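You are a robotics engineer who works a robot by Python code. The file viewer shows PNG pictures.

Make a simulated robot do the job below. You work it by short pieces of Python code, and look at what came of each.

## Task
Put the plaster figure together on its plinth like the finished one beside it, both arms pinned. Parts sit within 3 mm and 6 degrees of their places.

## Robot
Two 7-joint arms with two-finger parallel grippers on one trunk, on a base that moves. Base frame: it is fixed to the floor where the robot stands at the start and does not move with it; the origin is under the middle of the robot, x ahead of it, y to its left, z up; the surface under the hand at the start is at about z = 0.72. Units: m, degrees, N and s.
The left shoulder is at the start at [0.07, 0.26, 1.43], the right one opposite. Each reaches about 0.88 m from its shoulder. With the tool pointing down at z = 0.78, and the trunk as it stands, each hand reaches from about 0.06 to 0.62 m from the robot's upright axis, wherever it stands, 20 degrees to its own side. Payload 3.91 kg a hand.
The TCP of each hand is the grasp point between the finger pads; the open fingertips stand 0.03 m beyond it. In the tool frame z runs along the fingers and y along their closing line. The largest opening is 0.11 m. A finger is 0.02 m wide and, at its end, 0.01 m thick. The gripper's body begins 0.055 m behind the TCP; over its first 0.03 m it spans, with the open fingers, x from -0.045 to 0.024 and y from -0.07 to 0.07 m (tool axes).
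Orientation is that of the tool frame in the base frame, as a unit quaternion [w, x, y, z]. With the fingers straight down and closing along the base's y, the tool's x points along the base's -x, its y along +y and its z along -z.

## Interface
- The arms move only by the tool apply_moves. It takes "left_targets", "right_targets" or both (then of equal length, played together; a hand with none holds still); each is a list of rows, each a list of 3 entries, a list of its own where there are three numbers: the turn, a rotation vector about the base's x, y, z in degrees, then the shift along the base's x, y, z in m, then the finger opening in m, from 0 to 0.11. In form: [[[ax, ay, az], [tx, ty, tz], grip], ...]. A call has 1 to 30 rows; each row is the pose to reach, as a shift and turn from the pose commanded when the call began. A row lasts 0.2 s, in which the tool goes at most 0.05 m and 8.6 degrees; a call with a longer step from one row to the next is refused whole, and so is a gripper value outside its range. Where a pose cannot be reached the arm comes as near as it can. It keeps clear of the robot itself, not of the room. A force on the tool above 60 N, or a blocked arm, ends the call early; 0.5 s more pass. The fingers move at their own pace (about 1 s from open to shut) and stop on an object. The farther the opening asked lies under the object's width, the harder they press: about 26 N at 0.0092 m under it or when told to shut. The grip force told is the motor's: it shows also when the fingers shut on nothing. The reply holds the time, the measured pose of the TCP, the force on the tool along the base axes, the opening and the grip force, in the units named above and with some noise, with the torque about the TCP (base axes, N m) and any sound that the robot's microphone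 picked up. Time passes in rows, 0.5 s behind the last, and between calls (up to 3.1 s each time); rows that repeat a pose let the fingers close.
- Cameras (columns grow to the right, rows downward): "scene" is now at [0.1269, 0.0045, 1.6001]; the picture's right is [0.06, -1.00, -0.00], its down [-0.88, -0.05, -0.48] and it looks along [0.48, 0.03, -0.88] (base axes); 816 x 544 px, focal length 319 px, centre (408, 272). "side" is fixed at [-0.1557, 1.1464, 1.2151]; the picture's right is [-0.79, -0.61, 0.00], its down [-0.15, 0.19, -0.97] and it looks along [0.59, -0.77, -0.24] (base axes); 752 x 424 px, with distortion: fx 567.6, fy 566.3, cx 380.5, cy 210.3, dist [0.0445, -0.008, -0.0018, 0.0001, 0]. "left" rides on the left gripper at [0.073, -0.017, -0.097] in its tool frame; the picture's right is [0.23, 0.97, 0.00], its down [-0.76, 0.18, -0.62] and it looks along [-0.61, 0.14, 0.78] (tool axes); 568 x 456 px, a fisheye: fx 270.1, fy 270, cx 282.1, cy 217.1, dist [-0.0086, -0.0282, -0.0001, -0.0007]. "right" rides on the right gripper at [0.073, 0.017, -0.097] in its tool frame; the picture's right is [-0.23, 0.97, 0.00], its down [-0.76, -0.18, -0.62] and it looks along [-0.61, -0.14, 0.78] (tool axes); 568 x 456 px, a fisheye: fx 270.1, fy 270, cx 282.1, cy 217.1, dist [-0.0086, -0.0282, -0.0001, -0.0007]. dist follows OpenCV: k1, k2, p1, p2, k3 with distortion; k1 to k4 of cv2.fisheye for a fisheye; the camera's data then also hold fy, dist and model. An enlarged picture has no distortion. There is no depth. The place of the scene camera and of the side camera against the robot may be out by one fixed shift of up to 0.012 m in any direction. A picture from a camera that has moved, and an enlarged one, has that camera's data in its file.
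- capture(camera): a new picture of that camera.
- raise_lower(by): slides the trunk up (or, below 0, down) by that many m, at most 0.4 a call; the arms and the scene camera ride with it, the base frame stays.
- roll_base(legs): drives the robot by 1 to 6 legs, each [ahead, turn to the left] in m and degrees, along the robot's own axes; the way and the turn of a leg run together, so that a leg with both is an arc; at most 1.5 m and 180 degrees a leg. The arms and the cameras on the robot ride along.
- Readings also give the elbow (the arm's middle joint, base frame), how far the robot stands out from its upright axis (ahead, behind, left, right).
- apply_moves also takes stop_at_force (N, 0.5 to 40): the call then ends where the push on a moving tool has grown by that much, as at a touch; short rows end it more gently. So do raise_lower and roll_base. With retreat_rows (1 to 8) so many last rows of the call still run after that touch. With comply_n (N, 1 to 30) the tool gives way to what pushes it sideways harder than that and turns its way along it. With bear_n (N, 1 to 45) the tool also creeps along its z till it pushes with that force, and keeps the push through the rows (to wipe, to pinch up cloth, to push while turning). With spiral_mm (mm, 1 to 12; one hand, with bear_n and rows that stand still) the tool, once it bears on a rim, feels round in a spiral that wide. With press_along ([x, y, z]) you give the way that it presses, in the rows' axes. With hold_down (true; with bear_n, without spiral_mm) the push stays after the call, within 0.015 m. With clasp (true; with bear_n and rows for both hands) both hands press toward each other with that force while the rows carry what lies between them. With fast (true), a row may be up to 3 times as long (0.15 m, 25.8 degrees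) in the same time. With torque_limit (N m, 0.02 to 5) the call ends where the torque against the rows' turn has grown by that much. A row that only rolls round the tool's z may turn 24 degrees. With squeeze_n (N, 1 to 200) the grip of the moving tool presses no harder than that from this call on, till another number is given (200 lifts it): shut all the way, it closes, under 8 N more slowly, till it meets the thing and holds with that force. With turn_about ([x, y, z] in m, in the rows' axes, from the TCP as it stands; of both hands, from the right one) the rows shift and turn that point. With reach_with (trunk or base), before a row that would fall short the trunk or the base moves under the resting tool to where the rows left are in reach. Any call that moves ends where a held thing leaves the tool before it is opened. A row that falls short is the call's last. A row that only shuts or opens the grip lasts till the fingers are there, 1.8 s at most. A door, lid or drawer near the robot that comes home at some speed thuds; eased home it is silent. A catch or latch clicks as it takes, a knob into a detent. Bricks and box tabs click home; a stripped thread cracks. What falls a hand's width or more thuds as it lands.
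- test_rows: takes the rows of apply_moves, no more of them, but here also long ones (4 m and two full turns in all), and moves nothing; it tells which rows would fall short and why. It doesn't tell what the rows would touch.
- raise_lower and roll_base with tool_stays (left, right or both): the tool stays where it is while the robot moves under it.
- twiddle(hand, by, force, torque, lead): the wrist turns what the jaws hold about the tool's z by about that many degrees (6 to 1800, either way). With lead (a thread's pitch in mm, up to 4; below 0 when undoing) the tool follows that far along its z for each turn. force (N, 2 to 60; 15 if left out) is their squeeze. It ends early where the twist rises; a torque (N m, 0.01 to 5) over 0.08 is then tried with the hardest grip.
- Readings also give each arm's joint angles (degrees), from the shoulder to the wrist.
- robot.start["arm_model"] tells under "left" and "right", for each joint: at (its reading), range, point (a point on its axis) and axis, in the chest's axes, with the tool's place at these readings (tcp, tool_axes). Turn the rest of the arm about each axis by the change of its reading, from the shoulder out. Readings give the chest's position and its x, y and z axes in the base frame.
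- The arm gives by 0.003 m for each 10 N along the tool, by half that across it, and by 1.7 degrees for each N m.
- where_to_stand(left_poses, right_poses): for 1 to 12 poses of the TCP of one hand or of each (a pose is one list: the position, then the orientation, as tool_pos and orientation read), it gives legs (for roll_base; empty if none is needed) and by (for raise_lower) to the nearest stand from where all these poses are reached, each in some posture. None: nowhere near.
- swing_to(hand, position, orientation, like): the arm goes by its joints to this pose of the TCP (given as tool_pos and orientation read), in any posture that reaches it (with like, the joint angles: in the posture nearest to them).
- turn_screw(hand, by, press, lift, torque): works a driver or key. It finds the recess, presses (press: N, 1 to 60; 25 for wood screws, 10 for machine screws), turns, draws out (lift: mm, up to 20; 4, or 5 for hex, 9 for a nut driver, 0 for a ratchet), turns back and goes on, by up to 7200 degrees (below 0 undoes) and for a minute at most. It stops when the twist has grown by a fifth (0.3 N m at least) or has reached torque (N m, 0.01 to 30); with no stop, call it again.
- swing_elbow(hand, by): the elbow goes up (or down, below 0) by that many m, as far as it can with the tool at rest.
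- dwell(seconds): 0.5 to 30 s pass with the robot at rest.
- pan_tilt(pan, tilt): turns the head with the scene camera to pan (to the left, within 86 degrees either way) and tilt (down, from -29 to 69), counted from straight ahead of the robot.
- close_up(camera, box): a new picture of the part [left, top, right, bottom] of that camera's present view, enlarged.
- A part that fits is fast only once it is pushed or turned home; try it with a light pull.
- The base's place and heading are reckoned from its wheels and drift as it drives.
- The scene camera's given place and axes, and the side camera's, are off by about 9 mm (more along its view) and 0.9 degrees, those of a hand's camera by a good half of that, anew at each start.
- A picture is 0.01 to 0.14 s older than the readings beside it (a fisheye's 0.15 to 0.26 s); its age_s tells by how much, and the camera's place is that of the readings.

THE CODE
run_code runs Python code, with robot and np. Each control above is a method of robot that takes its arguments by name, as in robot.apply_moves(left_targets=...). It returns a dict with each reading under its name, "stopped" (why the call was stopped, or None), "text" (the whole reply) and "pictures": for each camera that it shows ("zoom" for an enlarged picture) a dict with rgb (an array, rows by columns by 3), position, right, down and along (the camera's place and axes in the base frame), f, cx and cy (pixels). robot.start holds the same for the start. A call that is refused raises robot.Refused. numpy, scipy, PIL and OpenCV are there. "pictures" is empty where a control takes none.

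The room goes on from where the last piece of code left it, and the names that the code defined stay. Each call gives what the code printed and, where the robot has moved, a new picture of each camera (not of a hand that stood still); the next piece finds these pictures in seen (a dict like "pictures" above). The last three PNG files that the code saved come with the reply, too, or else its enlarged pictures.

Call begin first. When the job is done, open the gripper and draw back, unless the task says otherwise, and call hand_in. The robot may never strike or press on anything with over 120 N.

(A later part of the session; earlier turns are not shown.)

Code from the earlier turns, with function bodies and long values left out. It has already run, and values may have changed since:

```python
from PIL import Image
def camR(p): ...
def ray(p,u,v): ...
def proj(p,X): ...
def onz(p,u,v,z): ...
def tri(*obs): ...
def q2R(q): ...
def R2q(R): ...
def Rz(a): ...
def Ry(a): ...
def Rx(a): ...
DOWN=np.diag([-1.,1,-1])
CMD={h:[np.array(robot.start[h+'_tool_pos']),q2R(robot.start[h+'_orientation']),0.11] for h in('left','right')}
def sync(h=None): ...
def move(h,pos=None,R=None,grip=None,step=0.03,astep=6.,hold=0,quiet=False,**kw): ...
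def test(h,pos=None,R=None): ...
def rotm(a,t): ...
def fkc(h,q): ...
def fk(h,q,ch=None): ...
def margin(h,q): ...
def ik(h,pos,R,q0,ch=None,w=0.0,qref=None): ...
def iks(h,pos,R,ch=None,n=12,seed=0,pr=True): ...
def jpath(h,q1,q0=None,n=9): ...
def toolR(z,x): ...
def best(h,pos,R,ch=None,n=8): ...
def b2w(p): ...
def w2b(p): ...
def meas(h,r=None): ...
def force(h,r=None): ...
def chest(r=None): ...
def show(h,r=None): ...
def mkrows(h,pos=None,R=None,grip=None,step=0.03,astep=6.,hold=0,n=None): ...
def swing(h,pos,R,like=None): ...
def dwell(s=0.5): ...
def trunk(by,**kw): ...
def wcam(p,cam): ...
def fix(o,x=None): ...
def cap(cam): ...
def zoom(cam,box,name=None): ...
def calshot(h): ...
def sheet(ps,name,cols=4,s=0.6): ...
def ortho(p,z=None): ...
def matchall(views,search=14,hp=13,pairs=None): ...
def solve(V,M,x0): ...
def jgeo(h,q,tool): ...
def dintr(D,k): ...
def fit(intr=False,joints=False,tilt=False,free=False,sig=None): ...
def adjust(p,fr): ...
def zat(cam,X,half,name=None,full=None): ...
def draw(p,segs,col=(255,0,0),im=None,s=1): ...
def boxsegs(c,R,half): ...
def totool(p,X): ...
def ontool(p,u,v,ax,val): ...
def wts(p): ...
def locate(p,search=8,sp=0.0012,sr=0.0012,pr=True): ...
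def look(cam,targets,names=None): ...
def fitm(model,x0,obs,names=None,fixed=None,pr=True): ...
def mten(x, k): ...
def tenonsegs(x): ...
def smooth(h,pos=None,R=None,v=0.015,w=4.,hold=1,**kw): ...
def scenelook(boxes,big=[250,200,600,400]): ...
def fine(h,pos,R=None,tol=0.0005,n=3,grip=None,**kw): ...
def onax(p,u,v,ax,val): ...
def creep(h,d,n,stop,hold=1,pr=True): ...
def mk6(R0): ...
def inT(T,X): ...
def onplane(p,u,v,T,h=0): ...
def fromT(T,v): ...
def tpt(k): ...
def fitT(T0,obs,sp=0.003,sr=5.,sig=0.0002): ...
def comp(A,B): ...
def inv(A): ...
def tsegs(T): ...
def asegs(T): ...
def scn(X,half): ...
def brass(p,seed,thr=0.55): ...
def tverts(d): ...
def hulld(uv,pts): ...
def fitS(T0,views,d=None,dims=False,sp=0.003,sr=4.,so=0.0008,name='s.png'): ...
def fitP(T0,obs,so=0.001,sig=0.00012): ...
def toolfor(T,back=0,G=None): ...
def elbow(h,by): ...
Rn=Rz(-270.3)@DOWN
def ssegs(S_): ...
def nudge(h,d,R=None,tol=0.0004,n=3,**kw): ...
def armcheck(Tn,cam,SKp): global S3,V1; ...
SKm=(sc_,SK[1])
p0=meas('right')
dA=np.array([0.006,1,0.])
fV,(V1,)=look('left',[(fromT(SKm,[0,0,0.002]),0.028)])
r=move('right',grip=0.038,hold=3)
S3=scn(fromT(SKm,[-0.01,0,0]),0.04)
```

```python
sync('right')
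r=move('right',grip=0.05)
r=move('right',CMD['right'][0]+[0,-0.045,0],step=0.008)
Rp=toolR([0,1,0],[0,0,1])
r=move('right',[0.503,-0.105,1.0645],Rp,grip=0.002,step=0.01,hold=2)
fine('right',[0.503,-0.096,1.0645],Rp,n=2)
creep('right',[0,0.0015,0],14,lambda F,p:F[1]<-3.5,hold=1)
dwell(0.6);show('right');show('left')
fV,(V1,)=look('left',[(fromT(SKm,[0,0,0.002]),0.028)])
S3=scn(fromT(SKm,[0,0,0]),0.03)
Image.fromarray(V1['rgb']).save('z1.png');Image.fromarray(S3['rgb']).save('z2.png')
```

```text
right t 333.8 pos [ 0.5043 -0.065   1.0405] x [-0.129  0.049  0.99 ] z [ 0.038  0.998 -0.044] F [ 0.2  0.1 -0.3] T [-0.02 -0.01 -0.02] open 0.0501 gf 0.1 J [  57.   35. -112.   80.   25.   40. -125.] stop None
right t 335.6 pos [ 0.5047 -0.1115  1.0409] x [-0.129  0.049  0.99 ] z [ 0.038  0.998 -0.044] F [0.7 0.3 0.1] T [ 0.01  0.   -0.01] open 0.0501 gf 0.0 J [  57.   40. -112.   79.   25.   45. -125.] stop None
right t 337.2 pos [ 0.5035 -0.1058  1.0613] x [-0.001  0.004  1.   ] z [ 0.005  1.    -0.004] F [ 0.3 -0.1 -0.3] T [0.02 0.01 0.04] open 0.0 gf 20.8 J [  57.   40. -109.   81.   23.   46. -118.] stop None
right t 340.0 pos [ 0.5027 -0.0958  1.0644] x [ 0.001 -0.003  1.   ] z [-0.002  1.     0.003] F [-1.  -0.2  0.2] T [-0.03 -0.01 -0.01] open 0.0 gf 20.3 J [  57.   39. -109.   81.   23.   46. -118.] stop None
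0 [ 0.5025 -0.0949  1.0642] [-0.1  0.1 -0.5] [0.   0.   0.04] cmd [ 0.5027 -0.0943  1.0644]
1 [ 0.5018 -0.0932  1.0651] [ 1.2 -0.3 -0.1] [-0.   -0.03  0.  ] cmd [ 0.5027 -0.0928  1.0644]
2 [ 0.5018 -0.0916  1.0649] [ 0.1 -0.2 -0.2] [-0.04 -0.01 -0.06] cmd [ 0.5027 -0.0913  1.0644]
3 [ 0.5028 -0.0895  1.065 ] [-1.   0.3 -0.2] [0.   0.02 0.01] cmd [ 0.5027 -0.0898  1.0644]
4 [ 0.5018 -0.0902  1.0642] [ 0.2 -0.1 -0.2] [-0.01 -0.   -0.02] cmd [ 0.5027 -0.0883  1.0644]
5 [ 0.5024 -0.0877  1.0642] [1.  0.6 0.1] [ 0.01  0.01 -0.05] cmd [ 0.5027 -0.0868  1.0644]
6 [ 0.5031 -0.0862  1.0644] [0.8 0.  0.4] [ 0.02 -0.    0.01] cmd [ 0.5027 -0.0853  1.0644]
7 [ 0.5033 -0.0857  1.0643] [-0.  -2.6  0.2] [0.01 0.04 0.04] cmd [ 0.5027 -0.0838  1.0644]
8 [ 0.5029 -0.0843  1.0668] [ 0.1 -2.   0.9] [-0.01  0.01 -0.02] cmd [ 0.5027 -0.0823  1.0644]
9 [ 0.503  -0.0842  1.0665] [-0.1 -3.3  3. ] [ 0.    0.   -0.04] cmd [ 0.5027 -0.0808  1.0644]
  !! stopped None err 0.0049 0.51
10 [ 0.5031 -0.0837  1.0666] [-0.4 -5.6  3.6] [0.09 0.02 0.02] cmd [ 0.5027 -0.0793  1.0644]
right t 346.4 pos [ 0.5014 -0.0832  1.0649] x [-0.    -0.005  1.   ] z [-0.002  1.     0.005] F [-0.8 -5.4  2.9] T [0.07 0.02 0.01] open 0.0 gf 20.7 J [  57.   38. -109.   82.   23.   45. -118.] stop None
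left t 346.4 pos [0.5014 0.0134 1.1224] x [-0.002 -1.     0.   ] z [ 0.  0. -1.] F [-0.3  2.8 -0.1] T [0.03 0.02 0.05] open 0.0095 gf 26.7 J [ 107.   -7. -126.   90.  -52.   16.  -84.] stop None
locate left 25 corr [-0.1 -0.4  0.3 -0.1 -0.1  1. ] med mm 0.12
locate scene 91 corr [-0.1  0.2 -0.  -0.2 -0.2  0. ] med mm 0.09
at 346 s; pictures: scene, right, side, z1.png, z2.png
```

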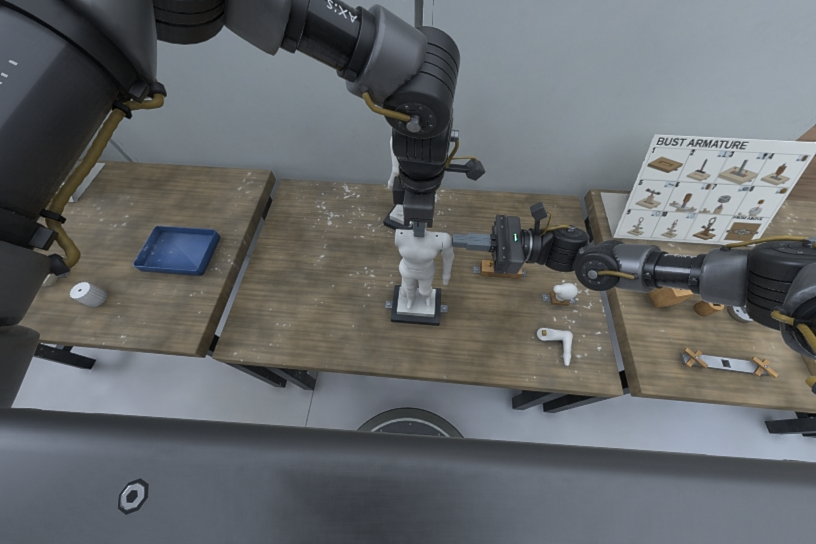

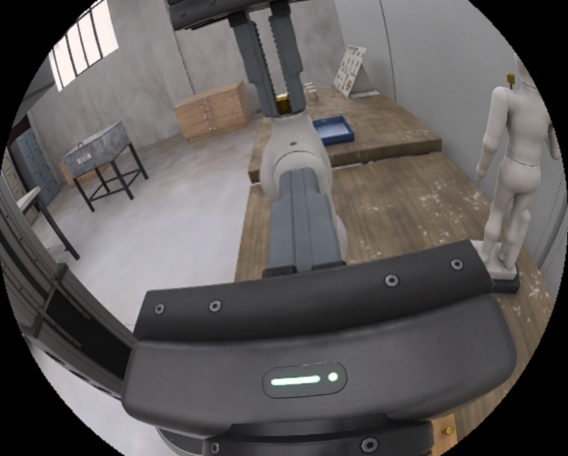

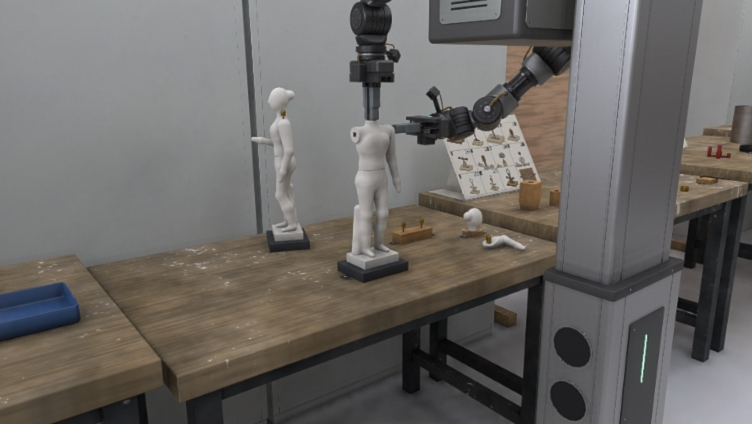

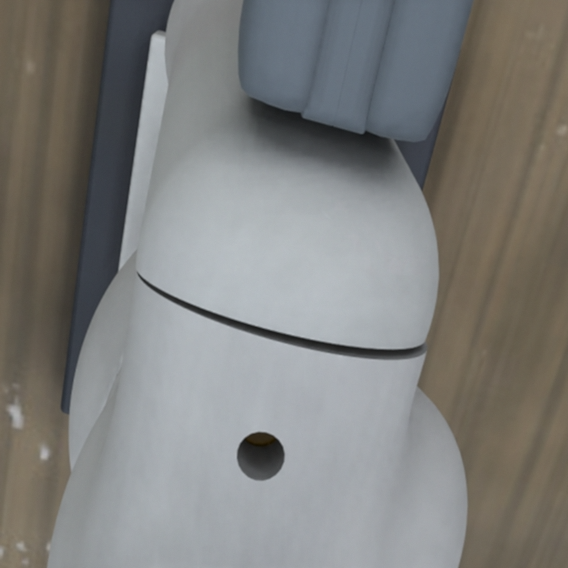

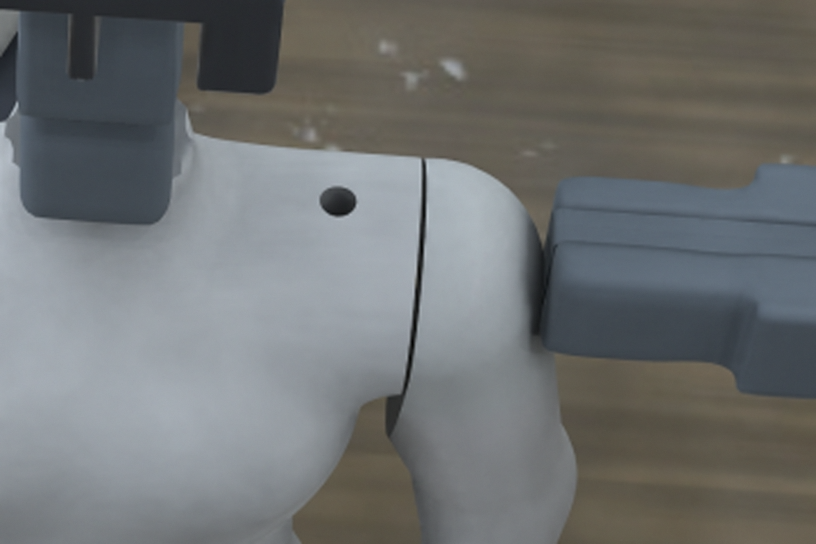

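```python
r=move('right',CMD['right'][0]+[0,-0.008,0],step=0.003,hold=2)
dwell(0.8);sync('right');show('right')
S3=scn(fromT(SKm,[0,0,0]),0.03);Image.fromarray(S3['rgb']).save('z3.png')
r=move('right',[0.503,-0.0865,1.066],Rp,hold=2)
creep('right',[0,0.0015,0],8,lambda F,p:F[1]<-6,hold=1)
dwell(0.6);show('right');show('left')
fV,(V1,)=look('left',[(fromT(SKm,[0,0,0.002]),0.028)])
S3=scn(fromT(SKm,[0,0,0]),0.03)
Image.fromarray(V1['rgb']).save('z1.png');Image.fromarray(S3['rgb']).save('z2.png')
```

```text
right t 347.5 pos [ 0.5022 -0.0892  1.065 ] x [ 0.001 -0.004  1.   ] z [-0.005  1.     0.004] F [-0.1 -0.8 -0.1] T [-0.   -0.02 -0.01] open 0.0 gf 20.3 J [  58.   39. -109.   82.   23.   45. -118.] stop None
right t 348.3 pos [ 0.5022 -0.0893  1.065 ] x [ 0.001 -0.004  1.   ] z [-0.005  1.     0.004] F [-0.5 -0.2 -0.1] T [-0.01 -0.03  0.03] open 0.0 gf 20.3 J [  58.   39. -109.   82.   23.   45. -118.] stop None
locate scene 90 corr [-0.2  0.3  0.  -0.2 -0.3 -0. ] med mm 0.1
right t 349.0 pos [ 0.5039 -0.0863  1.0667] x [ 0.001 -0.004  1.   ] z [0.005 1.    0.004] F [ 0.1  0.1 -0.3] T [0.02 0.01 0.01] open 0.0 gf 20.1 J [  57.   39. -109.   82.   23.   44. -118.] stop None
0 [ 0.5039 -0.085   1.0665] [ 0.6  0.1 -0.6] [ 0.04  0.   -0.03] cmd [ 0.503 -0.085  1.066]
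1 [ 0.5028 -0.0838  1.0658] [ 0.3 -1.9  0.7] [-0.02  0.01  0.04] cmd [ 0.503  -0.0835  1.066 ]
2 [ 0.5048 -0.0844  1.0667] [-0.5 -1.3  1.6] [-0.01 -0.03 -0.04] cmd [ 0.503 -0.082  1.066]
  !! stopped None err 0.004 0.56
3 [ 0.5051 -0.0838  1.0669] [ 0.  -3.9  1.6] [ 0.01 -0.03 -0.02] cmd [ 0.503  -0.0805  1.066 ]
4 [ 0.5033 -0.0818  1.0671] [ 0.  -6.6  3.3] [0.03 0.02 0.03] cmd [ 0.503 -0.079  1.066]
right t 352.2 pos [ 0.5033 -0.0816  1.0671] x [-0.001 -0.006  1.   ] z [0.009 1.    0.006] F [ 0.5 -7.8  4.6] T [0.06 0.03 0.01] open 0.0 gf 20.2 J [  57.   38. -109.   82.   23.   44. -118.] stop None
left t 352.2 pos [0.5014 0.0138 1.1224] x [-0.002 -1.     0.   ] z [ 0.  0. -1.] F [-0.2  3.7 -0.3] T [-0.01 -0.01  0.08] open 0.0095 gf 26.5 J [ 107.   -7. -126.   90.  -52.   16.  -84.] stop None
locate left 25 corr [-0.2 -0.4  0.3 -0.1 -0.4  1.2] med mm 0.11
locate scene 92 corr [-0.1  0.3 -0.  -0.3 -0.2 -0. ] med mm 0.09
at 352 s; pictures: scene, side, z3.png, z1.png, z2.png
```

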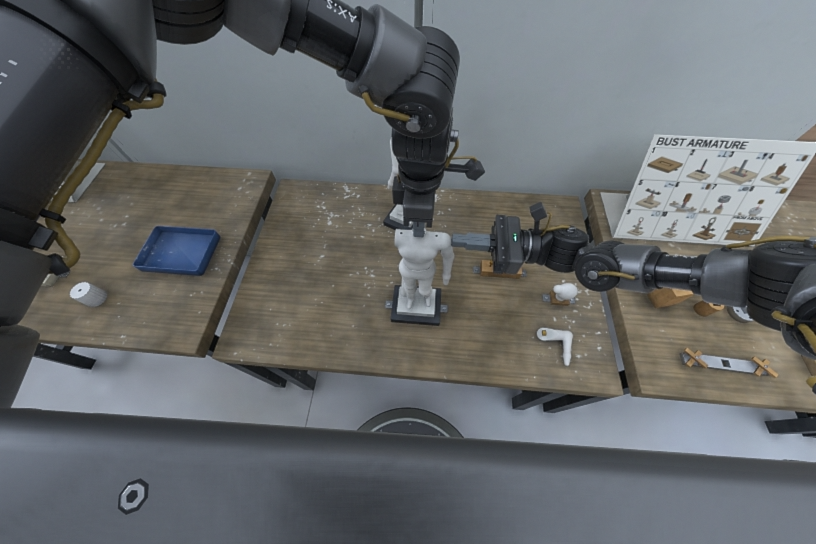

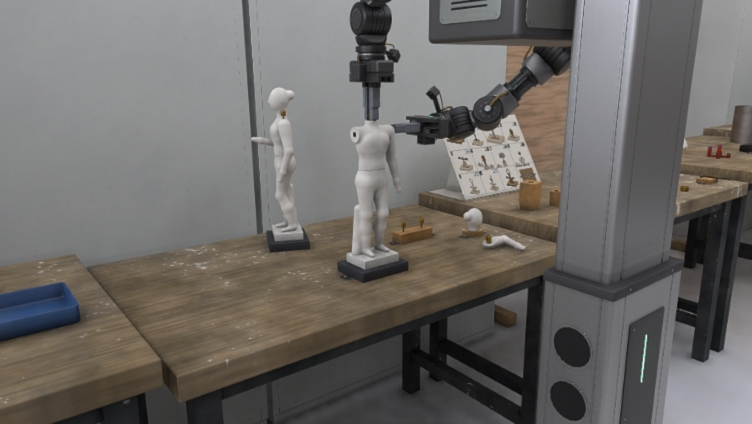

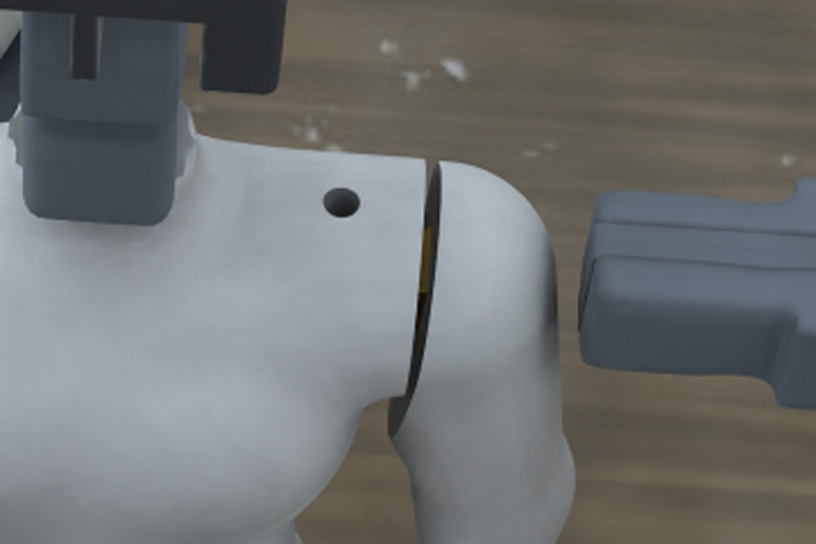

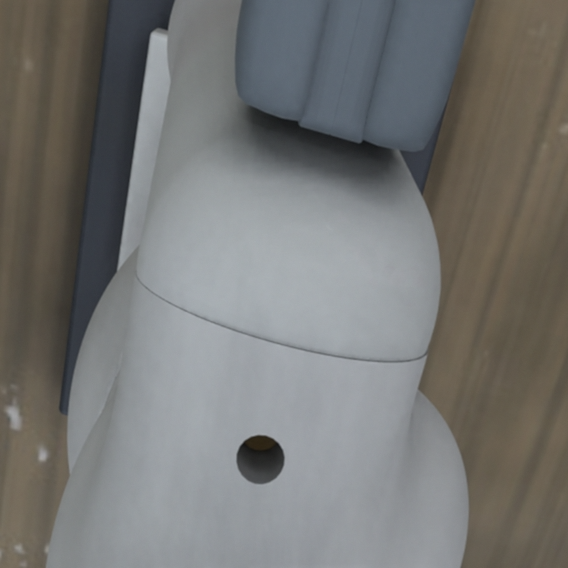

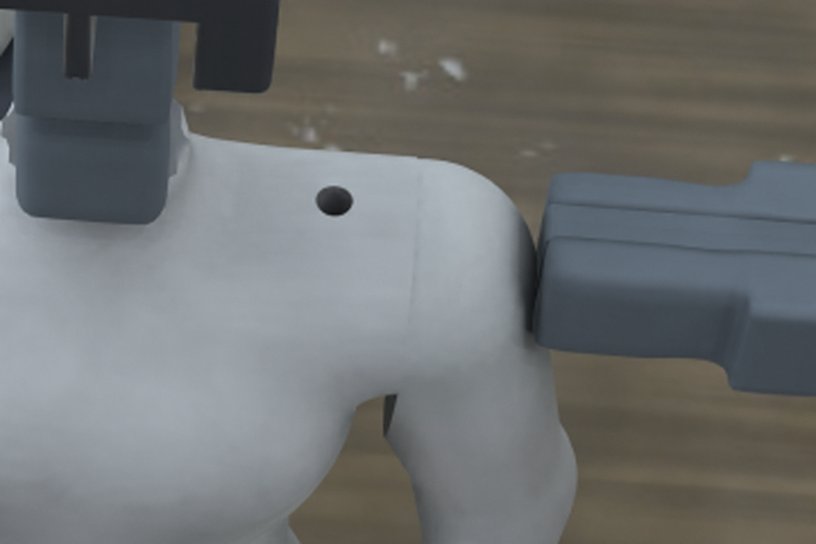

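```python
r=move('right',CMD['right'][0]+[0,-0.006,0.001],step=0.001,hold=1)
r=move('right',CMD['right'][0]+[0,-0.05,0],step=0.01,hold=2)
dwell(2.0);sync('right');show('left')
fV,(V1,)=look('left',[(fromT(SKm,[0,0,0.002]),0.028)])
S3=scn(fromT(SKm,[0,0,0]),0.03)
Image.fromarray(V1['rgb']).save('z1.png');Image.fromarray(S3['rgb']).save('z2.png')
```

```text
right t 353.9 pos [ 0.5024 -0.0845  1.0669] x [ 0.001 -0.004  1.   ] z [0.005 1.    0.004] F [-0.3 -0.2  0.4] T [-0.01 -0.01 -0.05] open 0.0 gf 20.0 J [  57.   39. -109.   82.   23.   44. -118.] stop None
right t 355.8 pos [ 0.5042 -0.1356  1.0663] x [ 0.001 -0.004  1.   ] z [0.005 1.    0.004] F [ 0.2  0.4 -0.3] T [-0.01 -0.01  0.03] open 0.0 gf 20.0 J [  57.   43. -108.   81.   23.   50. -117.] stop None
left t 357.8 pos [0.5016 0.0137 1.1224] x [-0.004 -1.     0.   ] z [ 0.  0. -1.] F [0.5 1.2 0. ] T [ 0.09  0.02 -0.01] open 0.0095 gf 25.9 J [ 107.   -7. -126.   90.  -52.   16.  -85.] stop None
locate left 25 corr [-0.1 -0.5  0.2  0.  -0.3  1. ] med mm 0.11
locate scene 96 corr [-0.   0.1  0.  -0.1 -0.2 -0. ] med mm 0.1
at 358 s; pictures: scene, right, side, z1.png, z2.png
```

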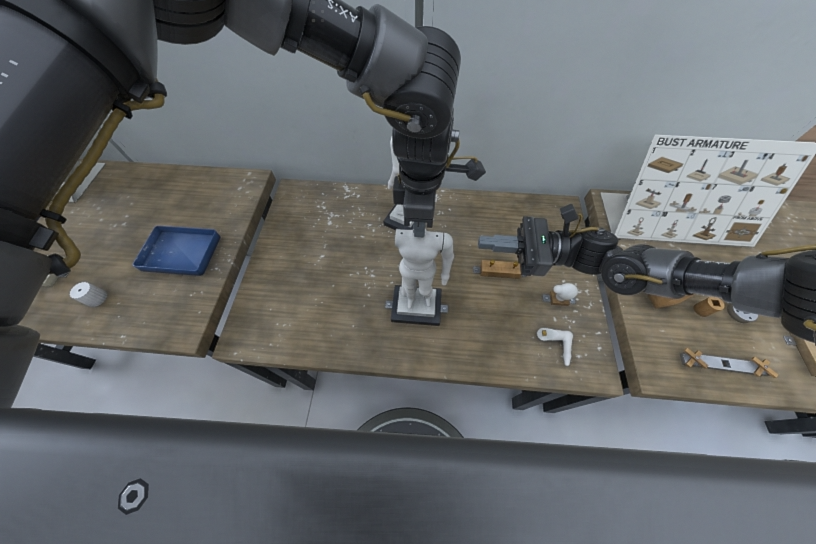

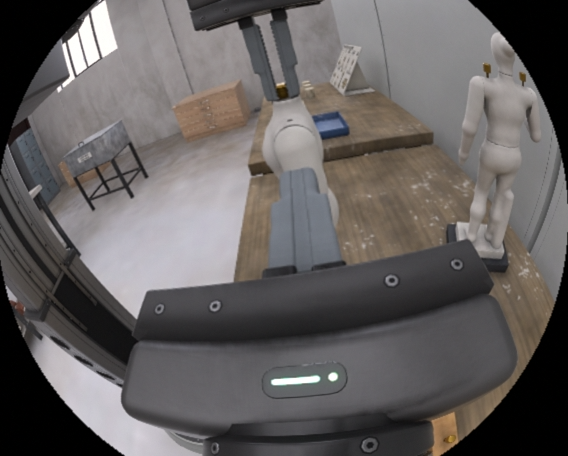

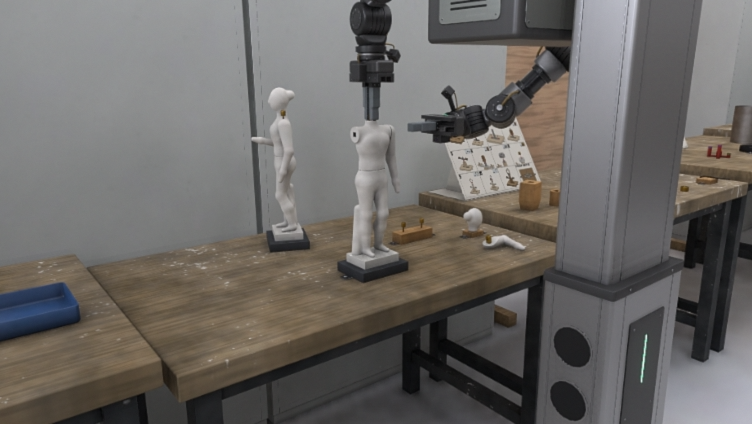

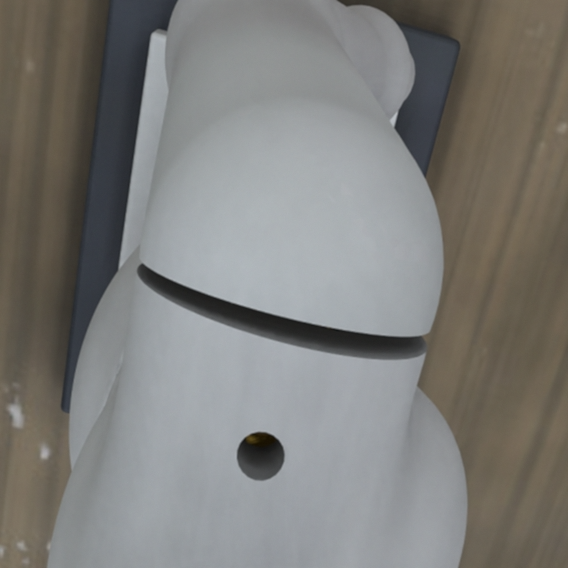

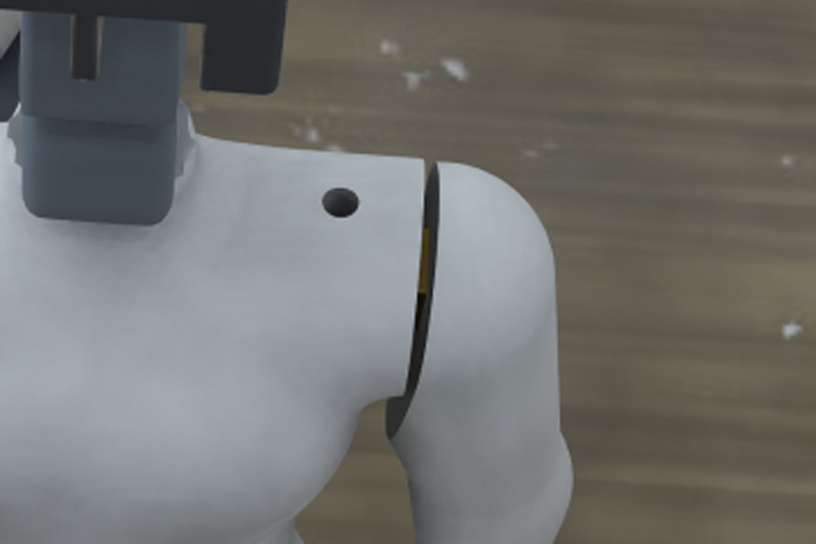

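```python
sync('left')
r=move('left',grip=0.03,hold=2)
r=move('left',[0.5013,0.0135,1.18],Rn,step=0.012)
r=move('left',[0.47,0.16,1.20],Rz(-180)@DOWN,astep=8)
r=move('left',[0.45,0.33,1.18],Rz(-90)@DOWN,astep=8,grip=0.11)
dwell();sync()
r=move('right',[0.52,-0.24,1.07],None,grip=0.05)
PIN=[np.array([0.64,-0.195,0.775]),np.array([0.64,-0.27,0.775])]
test('right',[0.56,-0.25,1.0],Rz(90)@DOWN)
r=move('right',[0.56,-0.25,1.0],Rz(90)@DOWN,astep=8)
r=trunk(-0.14);show('left');show('right')
test('right',[0.63,-0.235,0.86],Rz(90)@DOWN)
```

```text
left t 358.8 pos [0.5017 0.0135 1.1222] x [-0.004 -1.     0.   ] z [ 0.  0. -1.] F [0.9 0.5 0.4] T [-0.03 -0.02 -0.01] open 0.03 gf 0.1 J [ 107.   -7. -126.   90.  -52.   16.  -85.] stop None
left t 360.5 pos [0.4999 0.0123 1.1804] x [-0.004 -1.     0.   ] z [ 0.  0. -1.] F [ 0.2  0.7 -0.2] T [ 0.   -0.01  0.01] open 0.03 gf 0.0 J [ 113.   -5. -122.   93.  -54.   21.  -84.] stop None
left t 363.3 pos [0.4699 0.1597 1.1994] x [ 1.    -0.001  0.   ] z [ 0.    -0.002 -1.   ] F [ 0.1 -0.2  0.6] T [0.   0.   0.02] open 0.03 gf 0.0 J [ 112.   20. -115.  113.  -66.   12.    0.] stop None
left t 366.2 pos [0.4497 0.3314 1.1799] x [-0.005  1.    -0.001] z [ 0.002 -0.001 -1.   ] F [-0.3  1.   0.1] T [0.02 0.01 0.01] open 0.1099 gf 0.1 J [ 112.   45. -120.  120.  -70.    7.   70.] stop None
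right t 368.1 pos [ 0.5196 -0.2404  1.0708] x [ 0.002 -0.004  1.   ] z [0.003 1.    0.004] F [-0.9  0.2  0.3] T [-0.02 -0.01  0.01] open 0.0497 gf 0.1 J [  54.   50. -103.   71.   25.   66. -112.] stop None
every row is in reach
right t 373.2 pos [ 0.559  -0.2486  0.9996] x [-0.004 -1.    -0.005] z [-0.004  0.005 -1.   ] F [ 0.7  1.  -0.6] T [-0.05  0.02 -0.02] open 0.0497 gf 0.0 J [ 74.  31. -94.  79. -75. -11.  49.] stop None
chest [-0.0003  0.0016  1.2872] None
left t 376.1 pos [0.4478 0.3307 1.0402] x [-0.001  1.    -0.003] z [ 0.    -0.003 -1.   ] F [-0.2  0.1  0.8] T [-0.   -0.02  0.06] open 0.1099 gf 0.1 J [ 112.   45. -119.  120.  -71.    7.   70.] stop None
right t 376.1 pos [ 0.5591 -0.2495  0.8618] x [-0.002 -1.    -0.005] z [-0.004  0.005 -1.   ] F [ 0.2 -0.1  0.3] T [ 0.01 -0.04 -0.04] open 0.0497 gf 0.1 J [ 74.  31. -95.  80. -74. -10.  49.] stop None
every row is in reach
at 376 s; pictures: scene, right, left, side
```

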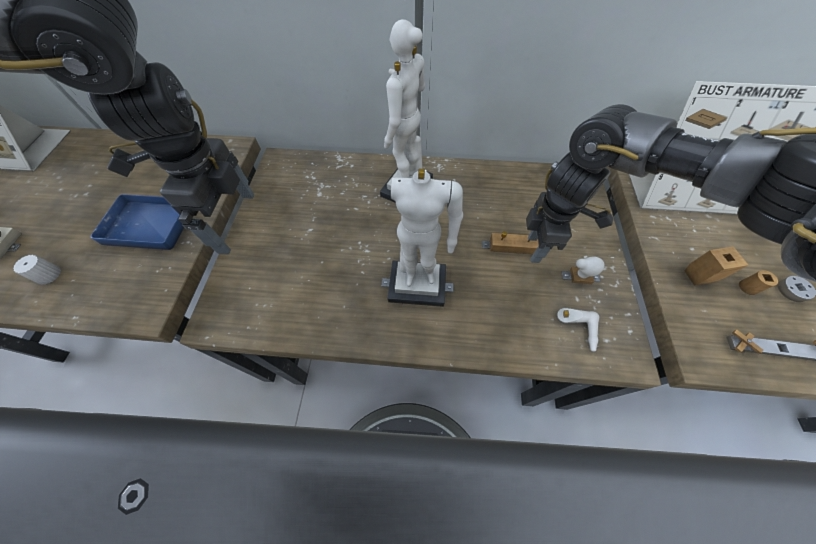

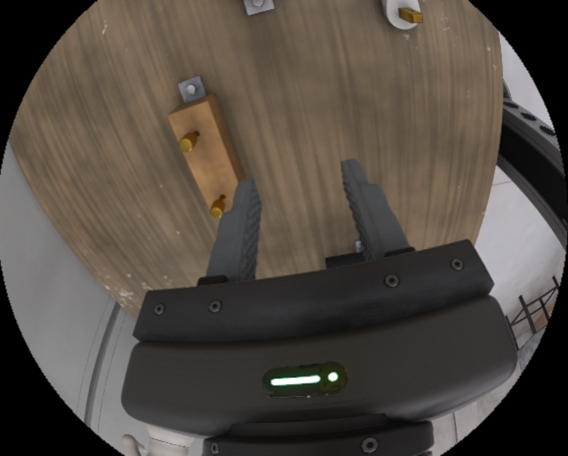

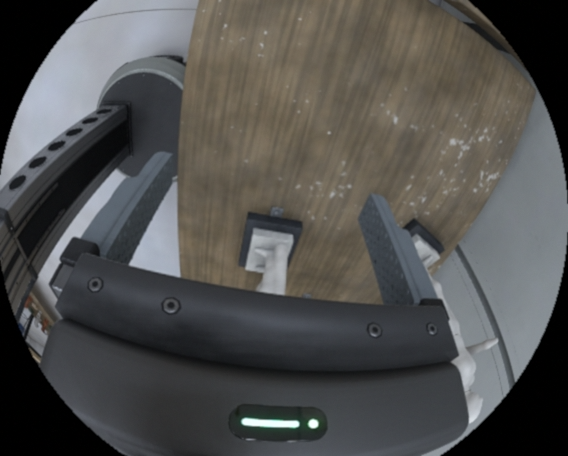

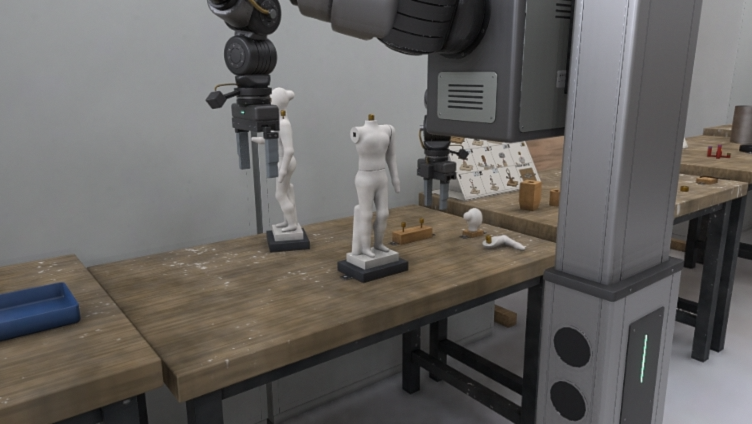

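```python
fW,(W1,)=look('right',[(PIN[1]+[0,0,-0.008],0.022)])
r=move('right',[0.64,-0.27,0.85],Rz(90)@DOWN,grip=0.035,step=0.02);dwell(0.8)
fX,(X1_,)=look('right',[(PIN[1]+[0,0,-0.008],0.022)])
sheet([W1,X1_],'s.png',cols=2,s=1)
```

```text
locate right 13 corr [ 0.1 -0.2 -1.2 -1.1 -0.5  0.7] med mm 0.16
right t 377.6 pos [ 0.6396 -0.2696  0.8493] x [ 0.001 -1.     0.005] z [ 0.006 -0.005 -1.   ] F [0.3 0.4 0. ] T [ 0.01 -0.01  0.01] open 0.0349 gf 0.1 J [  77.   21. -103.   49.  -69.    2.   32.] stop None
locate right 6 corr [ 0.2  1.5 -0.  -0.   0.1  1.3] med mm 0.15
at 378 s; pictures: scene, right, side, s.png
```

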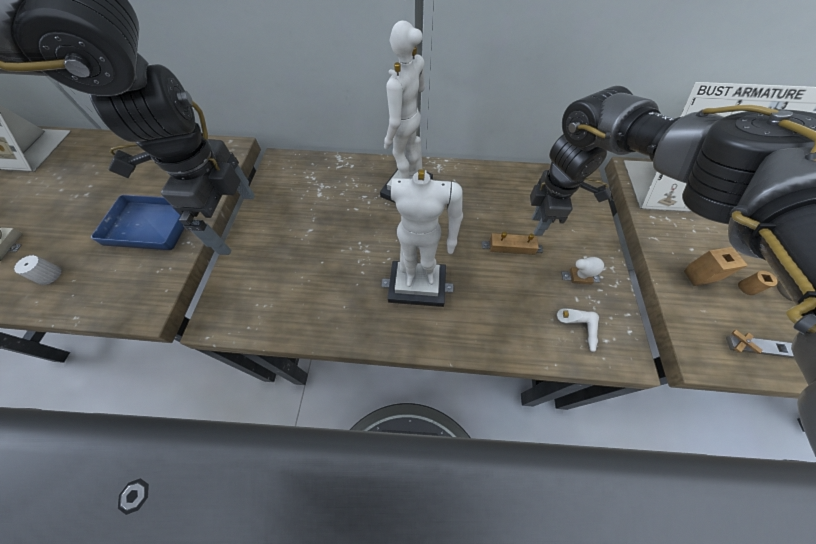

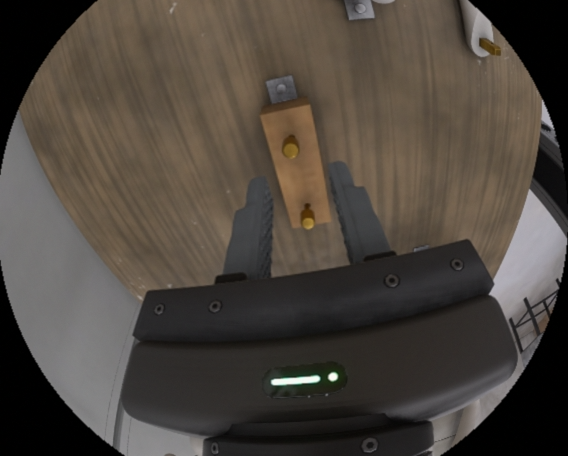

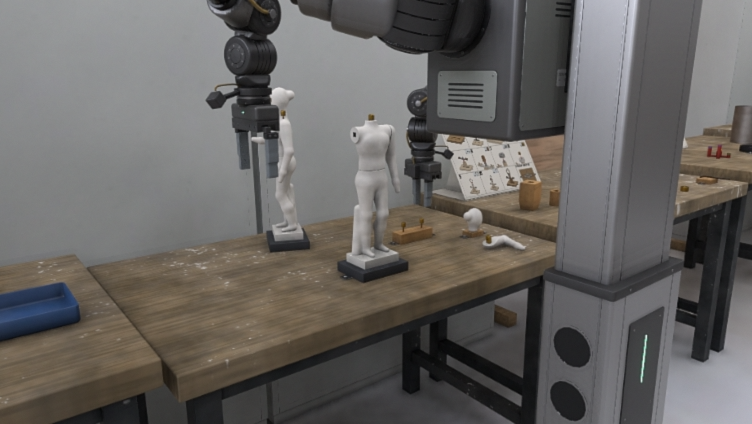

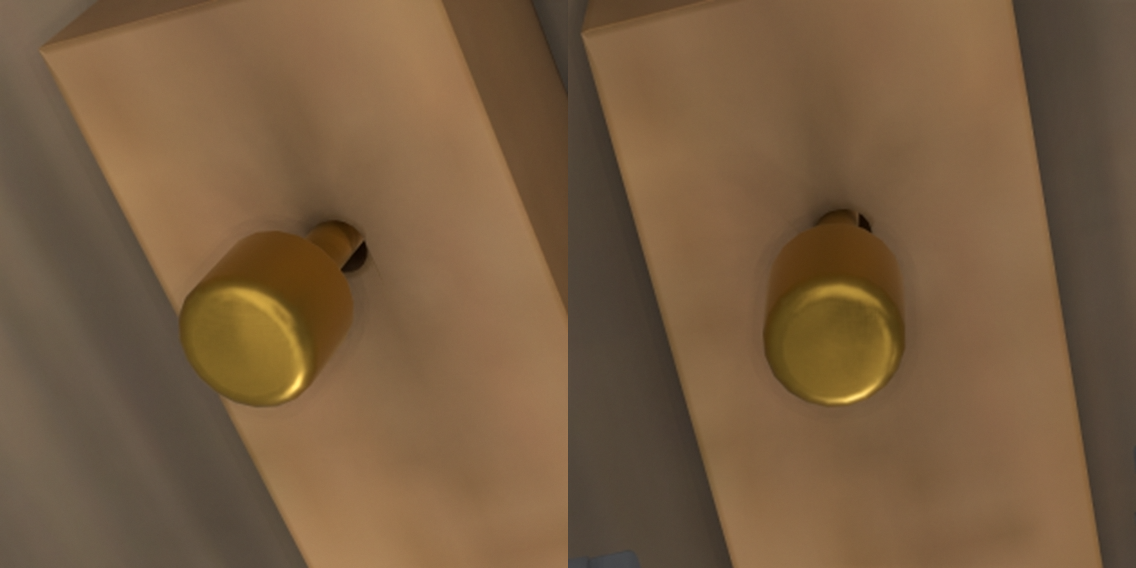

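```python
top,e=tri((W1,245,345),(X1_,266,343));print(top,e)
kb,e=tri((W1,292,292),(X1_,269,283));print('knob bottom',kb,e)
hb,e=tri((W1,337,243),(X1_,271,229));print('at hole',hb,e,(top-hb)/np.linalg.norm(top-hb))
print('corner',tri((W1,41,49),(X1_,14,35)))
print('dia',np.linalg.norm(onz(X1_,196,335,top[2]-.001)-onz(X1_,337,335,top[2]-.001)))
print(fX['fr'])
```

```text
[ 0.6414 -0.2708  0.779 ] [0.0001 0.0001]
knob bottom [ 0.641  -0.2704  0.7656] [0.0002 0.0002]
at hole [ 0.6406 -0.2698  0.7512] [0.0002 0.0002] [ 0.031  -0.0354  0.9989]
corner (array([ 0.6602, -0.2941,  0.7515]), array([0.0001, 0.0001]))
dia 0.012697904109005736
[ 0.0002  0.0015 -0.     -0.      0.0001  0.0013]
at 378 s; pictures: none, as the robot has not moved
```

```python
Rpin=toolR([0,0.035,-1],[0,-1,0])
tg=np.array([0.6418,-0.2732,0.7945])
sync('right')
r=move('right',tg+[0,-0.0008,0.022],Rpin,grip=0.024,step=0.01)
r=move('right',tg,Rpin,step=0.005,stop_at_force=3)
fine('right',tg,Rpin,n=2,stop_at_force=3)
tp,tR=meas('right')
fX,(X2,)=look('right',[(tp+tR@[0,0,0.025],0.025)]);X2=fix(X2)
def circ(c,R,r,n=24):
    P=[np.array(c)+R@[r*np.cos(a),r*np.sin(a),0] for a in np.linspace(0,2*np.pi,n+1)];return list(zip(P[:-1],P[1:]))
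Image.fromarray(draw(X2,circ(tp+tR@[-0.001,0.0008,tp[2]-0.779],tR,0.006))).save('z1.png')
```

```text
right t 379.7 pos [ 0.6417 -0.2751  0.8157] x [ 0.001 -0.999 -0.033] z [-0.     0.033 -0.999] F [ 0.2 -0.9  0.3] T [ 0.01  0.04 -0.03] open 0.0239 gf 0.1 J [  74.   18. -104.   40.  -65.    6.   27.] stop None
right t 381.2 pos [ 0.6431 -0.272   0.7931] x [ 0.001 -0.999 -0.033] z [-0.     0.033 -0.999] F [0.3 0.2 0.4] T [-0.02  0.01 -0.01] open 0.0239 gf 0.2 J [  71.   15. -106.   33.  -62.    9.   24.] stop None
right t 384.2 pos [ 0.6428 -0.2731  0.7937] x [ 0.001 -0.999 -0.033] z [-0.     0.033 -0.999] F [ 0.4 -0.3 -1. ] T [-0.04  0.02 -0.01] open 0.0239 gf 0.1 J [  71.   15. -106.   33.  -62.    9.   24.] stop None
locate: few 4
at 384 s; pictures: scene, right, side, z1.png
```

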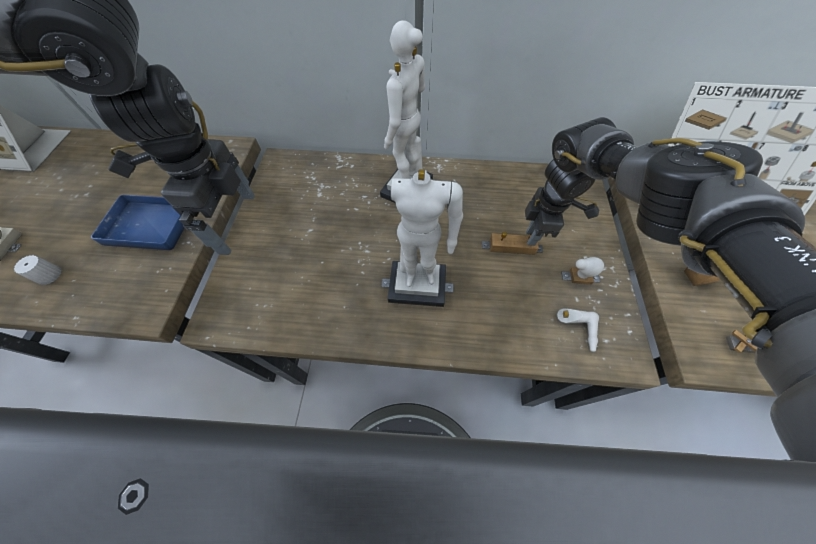

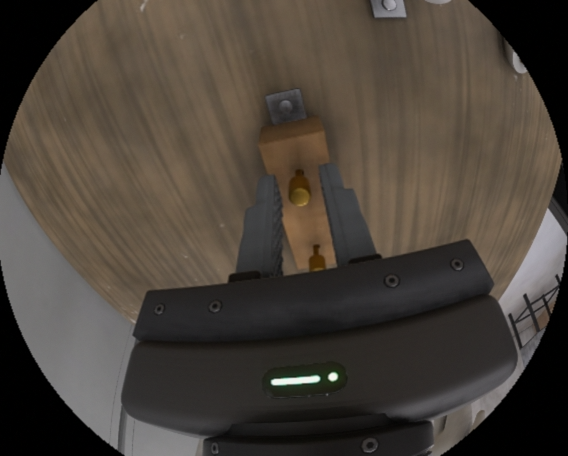

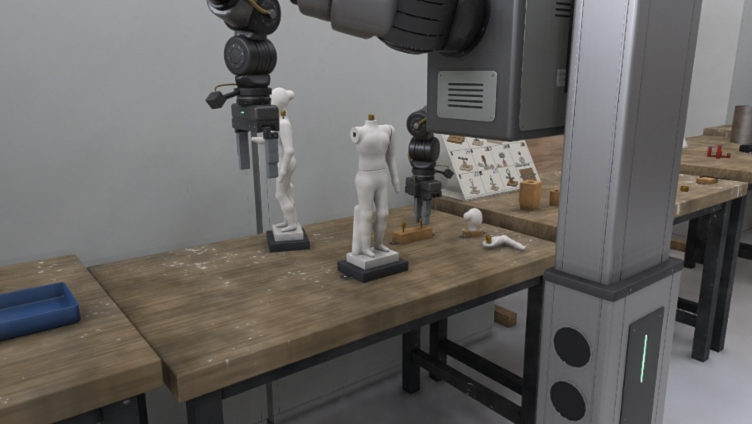

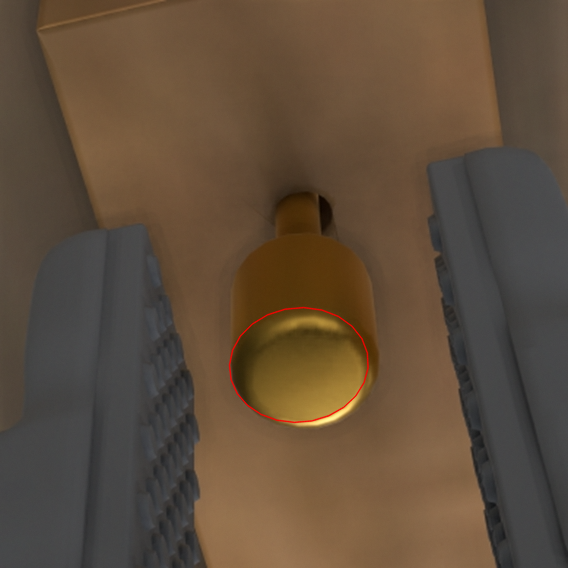

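```python
r=move('right',CMD['right'][0]+[-0.0008,0,0],grip=0.016,hold=1)
r=move('right',grip=0.0,hold=3)
r=move('right',CMD['right'][0]+np.array([0,-0.02,1])*0.04,step=0.003,stop_at_force=6)
dwell(0.6);show('right')
r=move('right',CMD['right'][0]+[-0.03,0,0.04],step=0.015);dwell(0.8)
tp,tR=meas('right')
fX,(X2,)=look('right',[(tp+tR@[0,0,0.04],0.028)]);X2=fix(X2)
S3=scn(tp+tR@[0,0,0.04],0.03);Image.fromarray(S3['rgb']).save('z2.png')
Image.fromarray(X2['rgb']).save('z1.png')
sf=cap('side');zs=zat('side',tp+tR@[0,0,0.04],0.05,'z3.png',sf)
```

```text
right t 384.9 pos [ 0.6425 -0.2735  0.7939] x [ 0.001 -0.999 -0.033] z [-0.     0.033 -0.999] F [ 0.4  0.2 -0.1] T [-0.   -0.02  0.01] open 0.0159 gf 0.0 J [  71.   15. -106.   34.  -62.    8.   24.] stop None
right t 386.1 pos [ 0.6427 -0.2735  0.7939] x [ 0.001 -0.999 -0.033] z [-0.     0.033 -0.999] F [-0.6 -0.3  0.4] T [-0.03  0.01  0.03] open 0.0114 gf 26.2 J [  71.   15. -106.   34.  -62.    8.   24.] stop None
right t 389.3 pos [ 0.6417 -0.2751  0.8337] x [ 0.001 -0.999 -0.033] z [-0.     0.033 -0.999] F [ 0.1  0.1 -0.5] T [-0.05  0.01 -0.02] open 0.0114 gf 26.1 J [  75.   20. -103.   44.  -67.    4.   28.] stop None
right t 389.9 pos [ 0.6418 -0.2753  0.8336] x [ 0.001 -0.999 -0.033] z [-0.     0.033 -0.999] F [-0.3  0.1  0.1] T [-0.   -0.02  0.  ] open 0.0114 gf 25.8 J [  75.   20. -103.   44.  -67.    4.   28.] stop None
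right t 391.1 pos [ 0.6112 -0.2755  0.8735] x [-0.001 -0.999 -0.033] z [ 0.003  0.033 -0.999] F [-0.2  0.1 -0.1] T [-0.01 -0.03  0.03] open 0.0114 gf 26.2 J [ 78.  29. -98.  64. -72.  -2.  38.] stop None
locate right 14 corr [-0.3  0.2 -0.6 -0.8 -0.4  1.9] med mm 0.21
locate scene 87 corr [-0.2  0.6  0.2 -0.2 -0.3 -0.1] med mm 0.09
at 392 s; pictures: scene, right, side, z2.png, z1.png, z3.png
```

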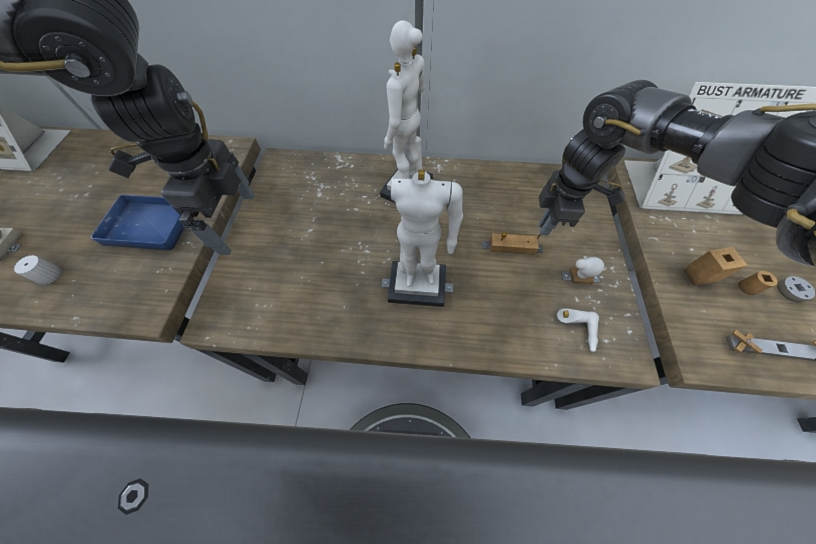

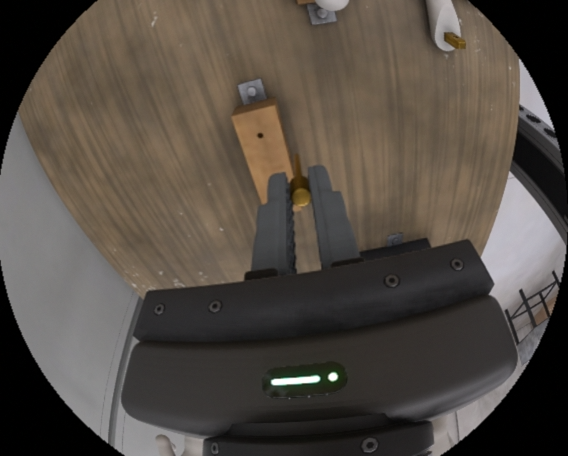

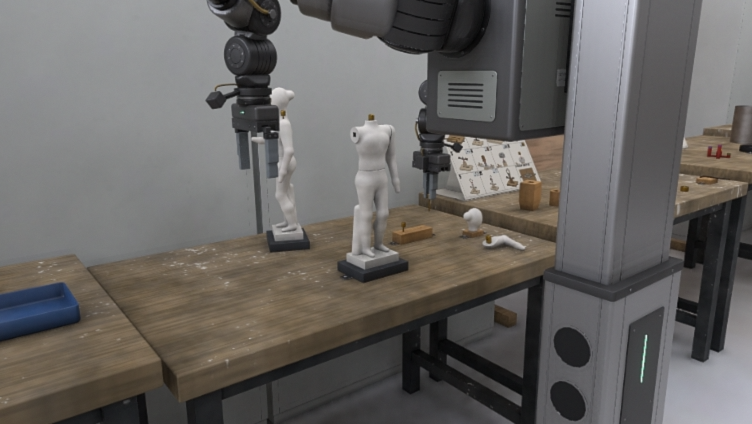

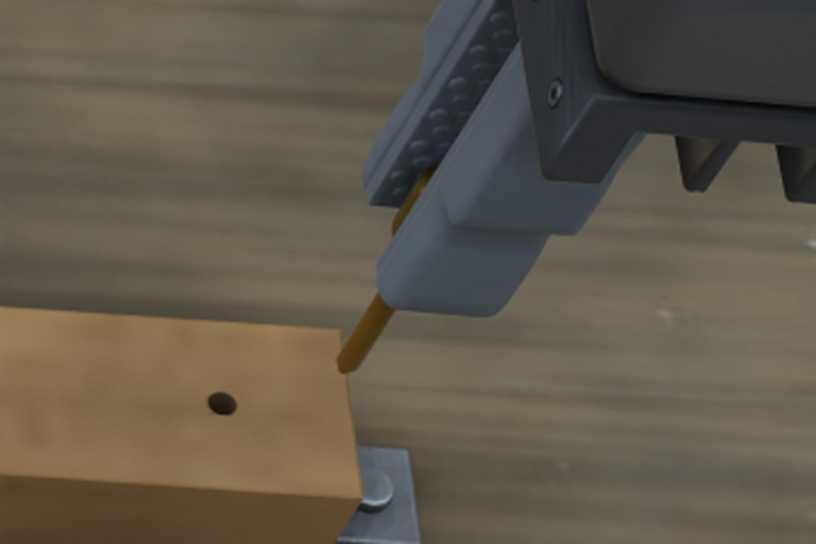

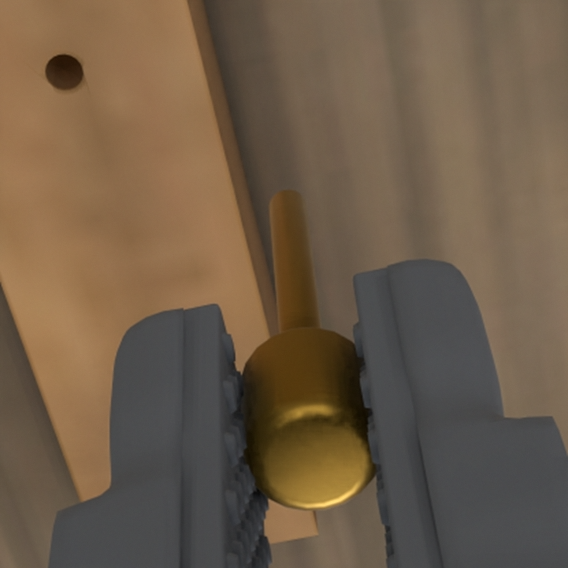

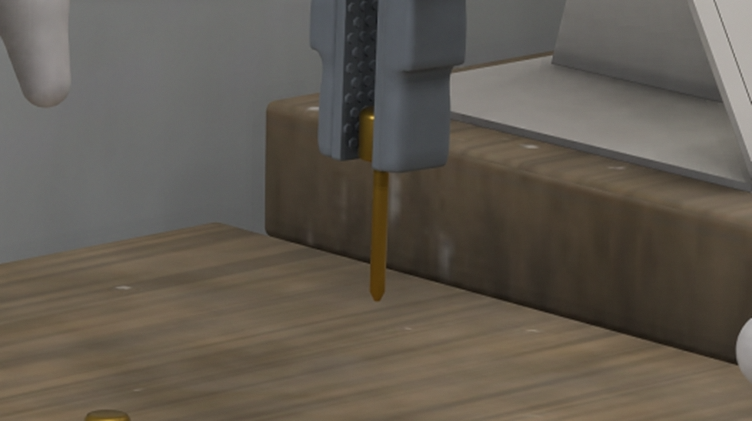

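```python
X2l=adjust(dict(X2),fX['fr'])
tip,e=tri((X2l,286,201),(S3,346,366));print('tip',tR.T@(tip-tp-fX['fr'][:3]),e)
print('knob top',ontool(X2,311,461,2,0.0150),'tip on y plane',ontool(X2,286,201,2,0.064))
r=smooth('right',[0.56,-0.22,1.02],v=0.03)
r=trunk(0.14);show('right');show('left')
Rq=Rz(90)@DOWN
HOLE=np.array([0.5019,-0.0225,1.0797])
test('right',HOLE+[0,0,0.10],Rq)
```

```text
tip [-0.0013  0.0017  0.0647] [0.0005 0.0005]
knob top [-0.0039  0.001   0.015 ] tip on y plane [-0.0015  0.0013  0.064 ]
right t 394.1 pos [ 0.557  -0.2199  1.0207] x [ 0.001 -0.999 -0.033] z [-0.     0.033 -0.999] F [ 0.   1.  -0.6] T [-0.    0.01 -0.02] open 0.0114 gf 26.5 J [ 103.   30. -114.   96.  -70.   10.   68.] stop None
chest [0.0013 0.0013 1.4269] None
right t 397.0 pos [ 0.5589 -0.2193  1.1601] x [ 0.001 -0.999 -0.033] z [-0.     0.033 -0.999] F [ 0.1 -0.5 -0.6] T [-0.01 -0.03  0.01] open 0.0114 gf 25.9 J [ 104.   30. -114.   96.  -70.   11.   67.] stop None
left t 397.0 pos [0.4475 0.3304 1.1804] x [-0.001  1.    -0.001] z [ 0.002 -0.001 -1.   ] F [-0.3  0.1  0. ] T [0.02 0.01 0.01] open 0.1099 gf 0.0 J [ 112.   45. -119.  120.  -71.    7.   70.] stop None
every row is in reach
at 397 s; pictures: scene, right, left, side
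```

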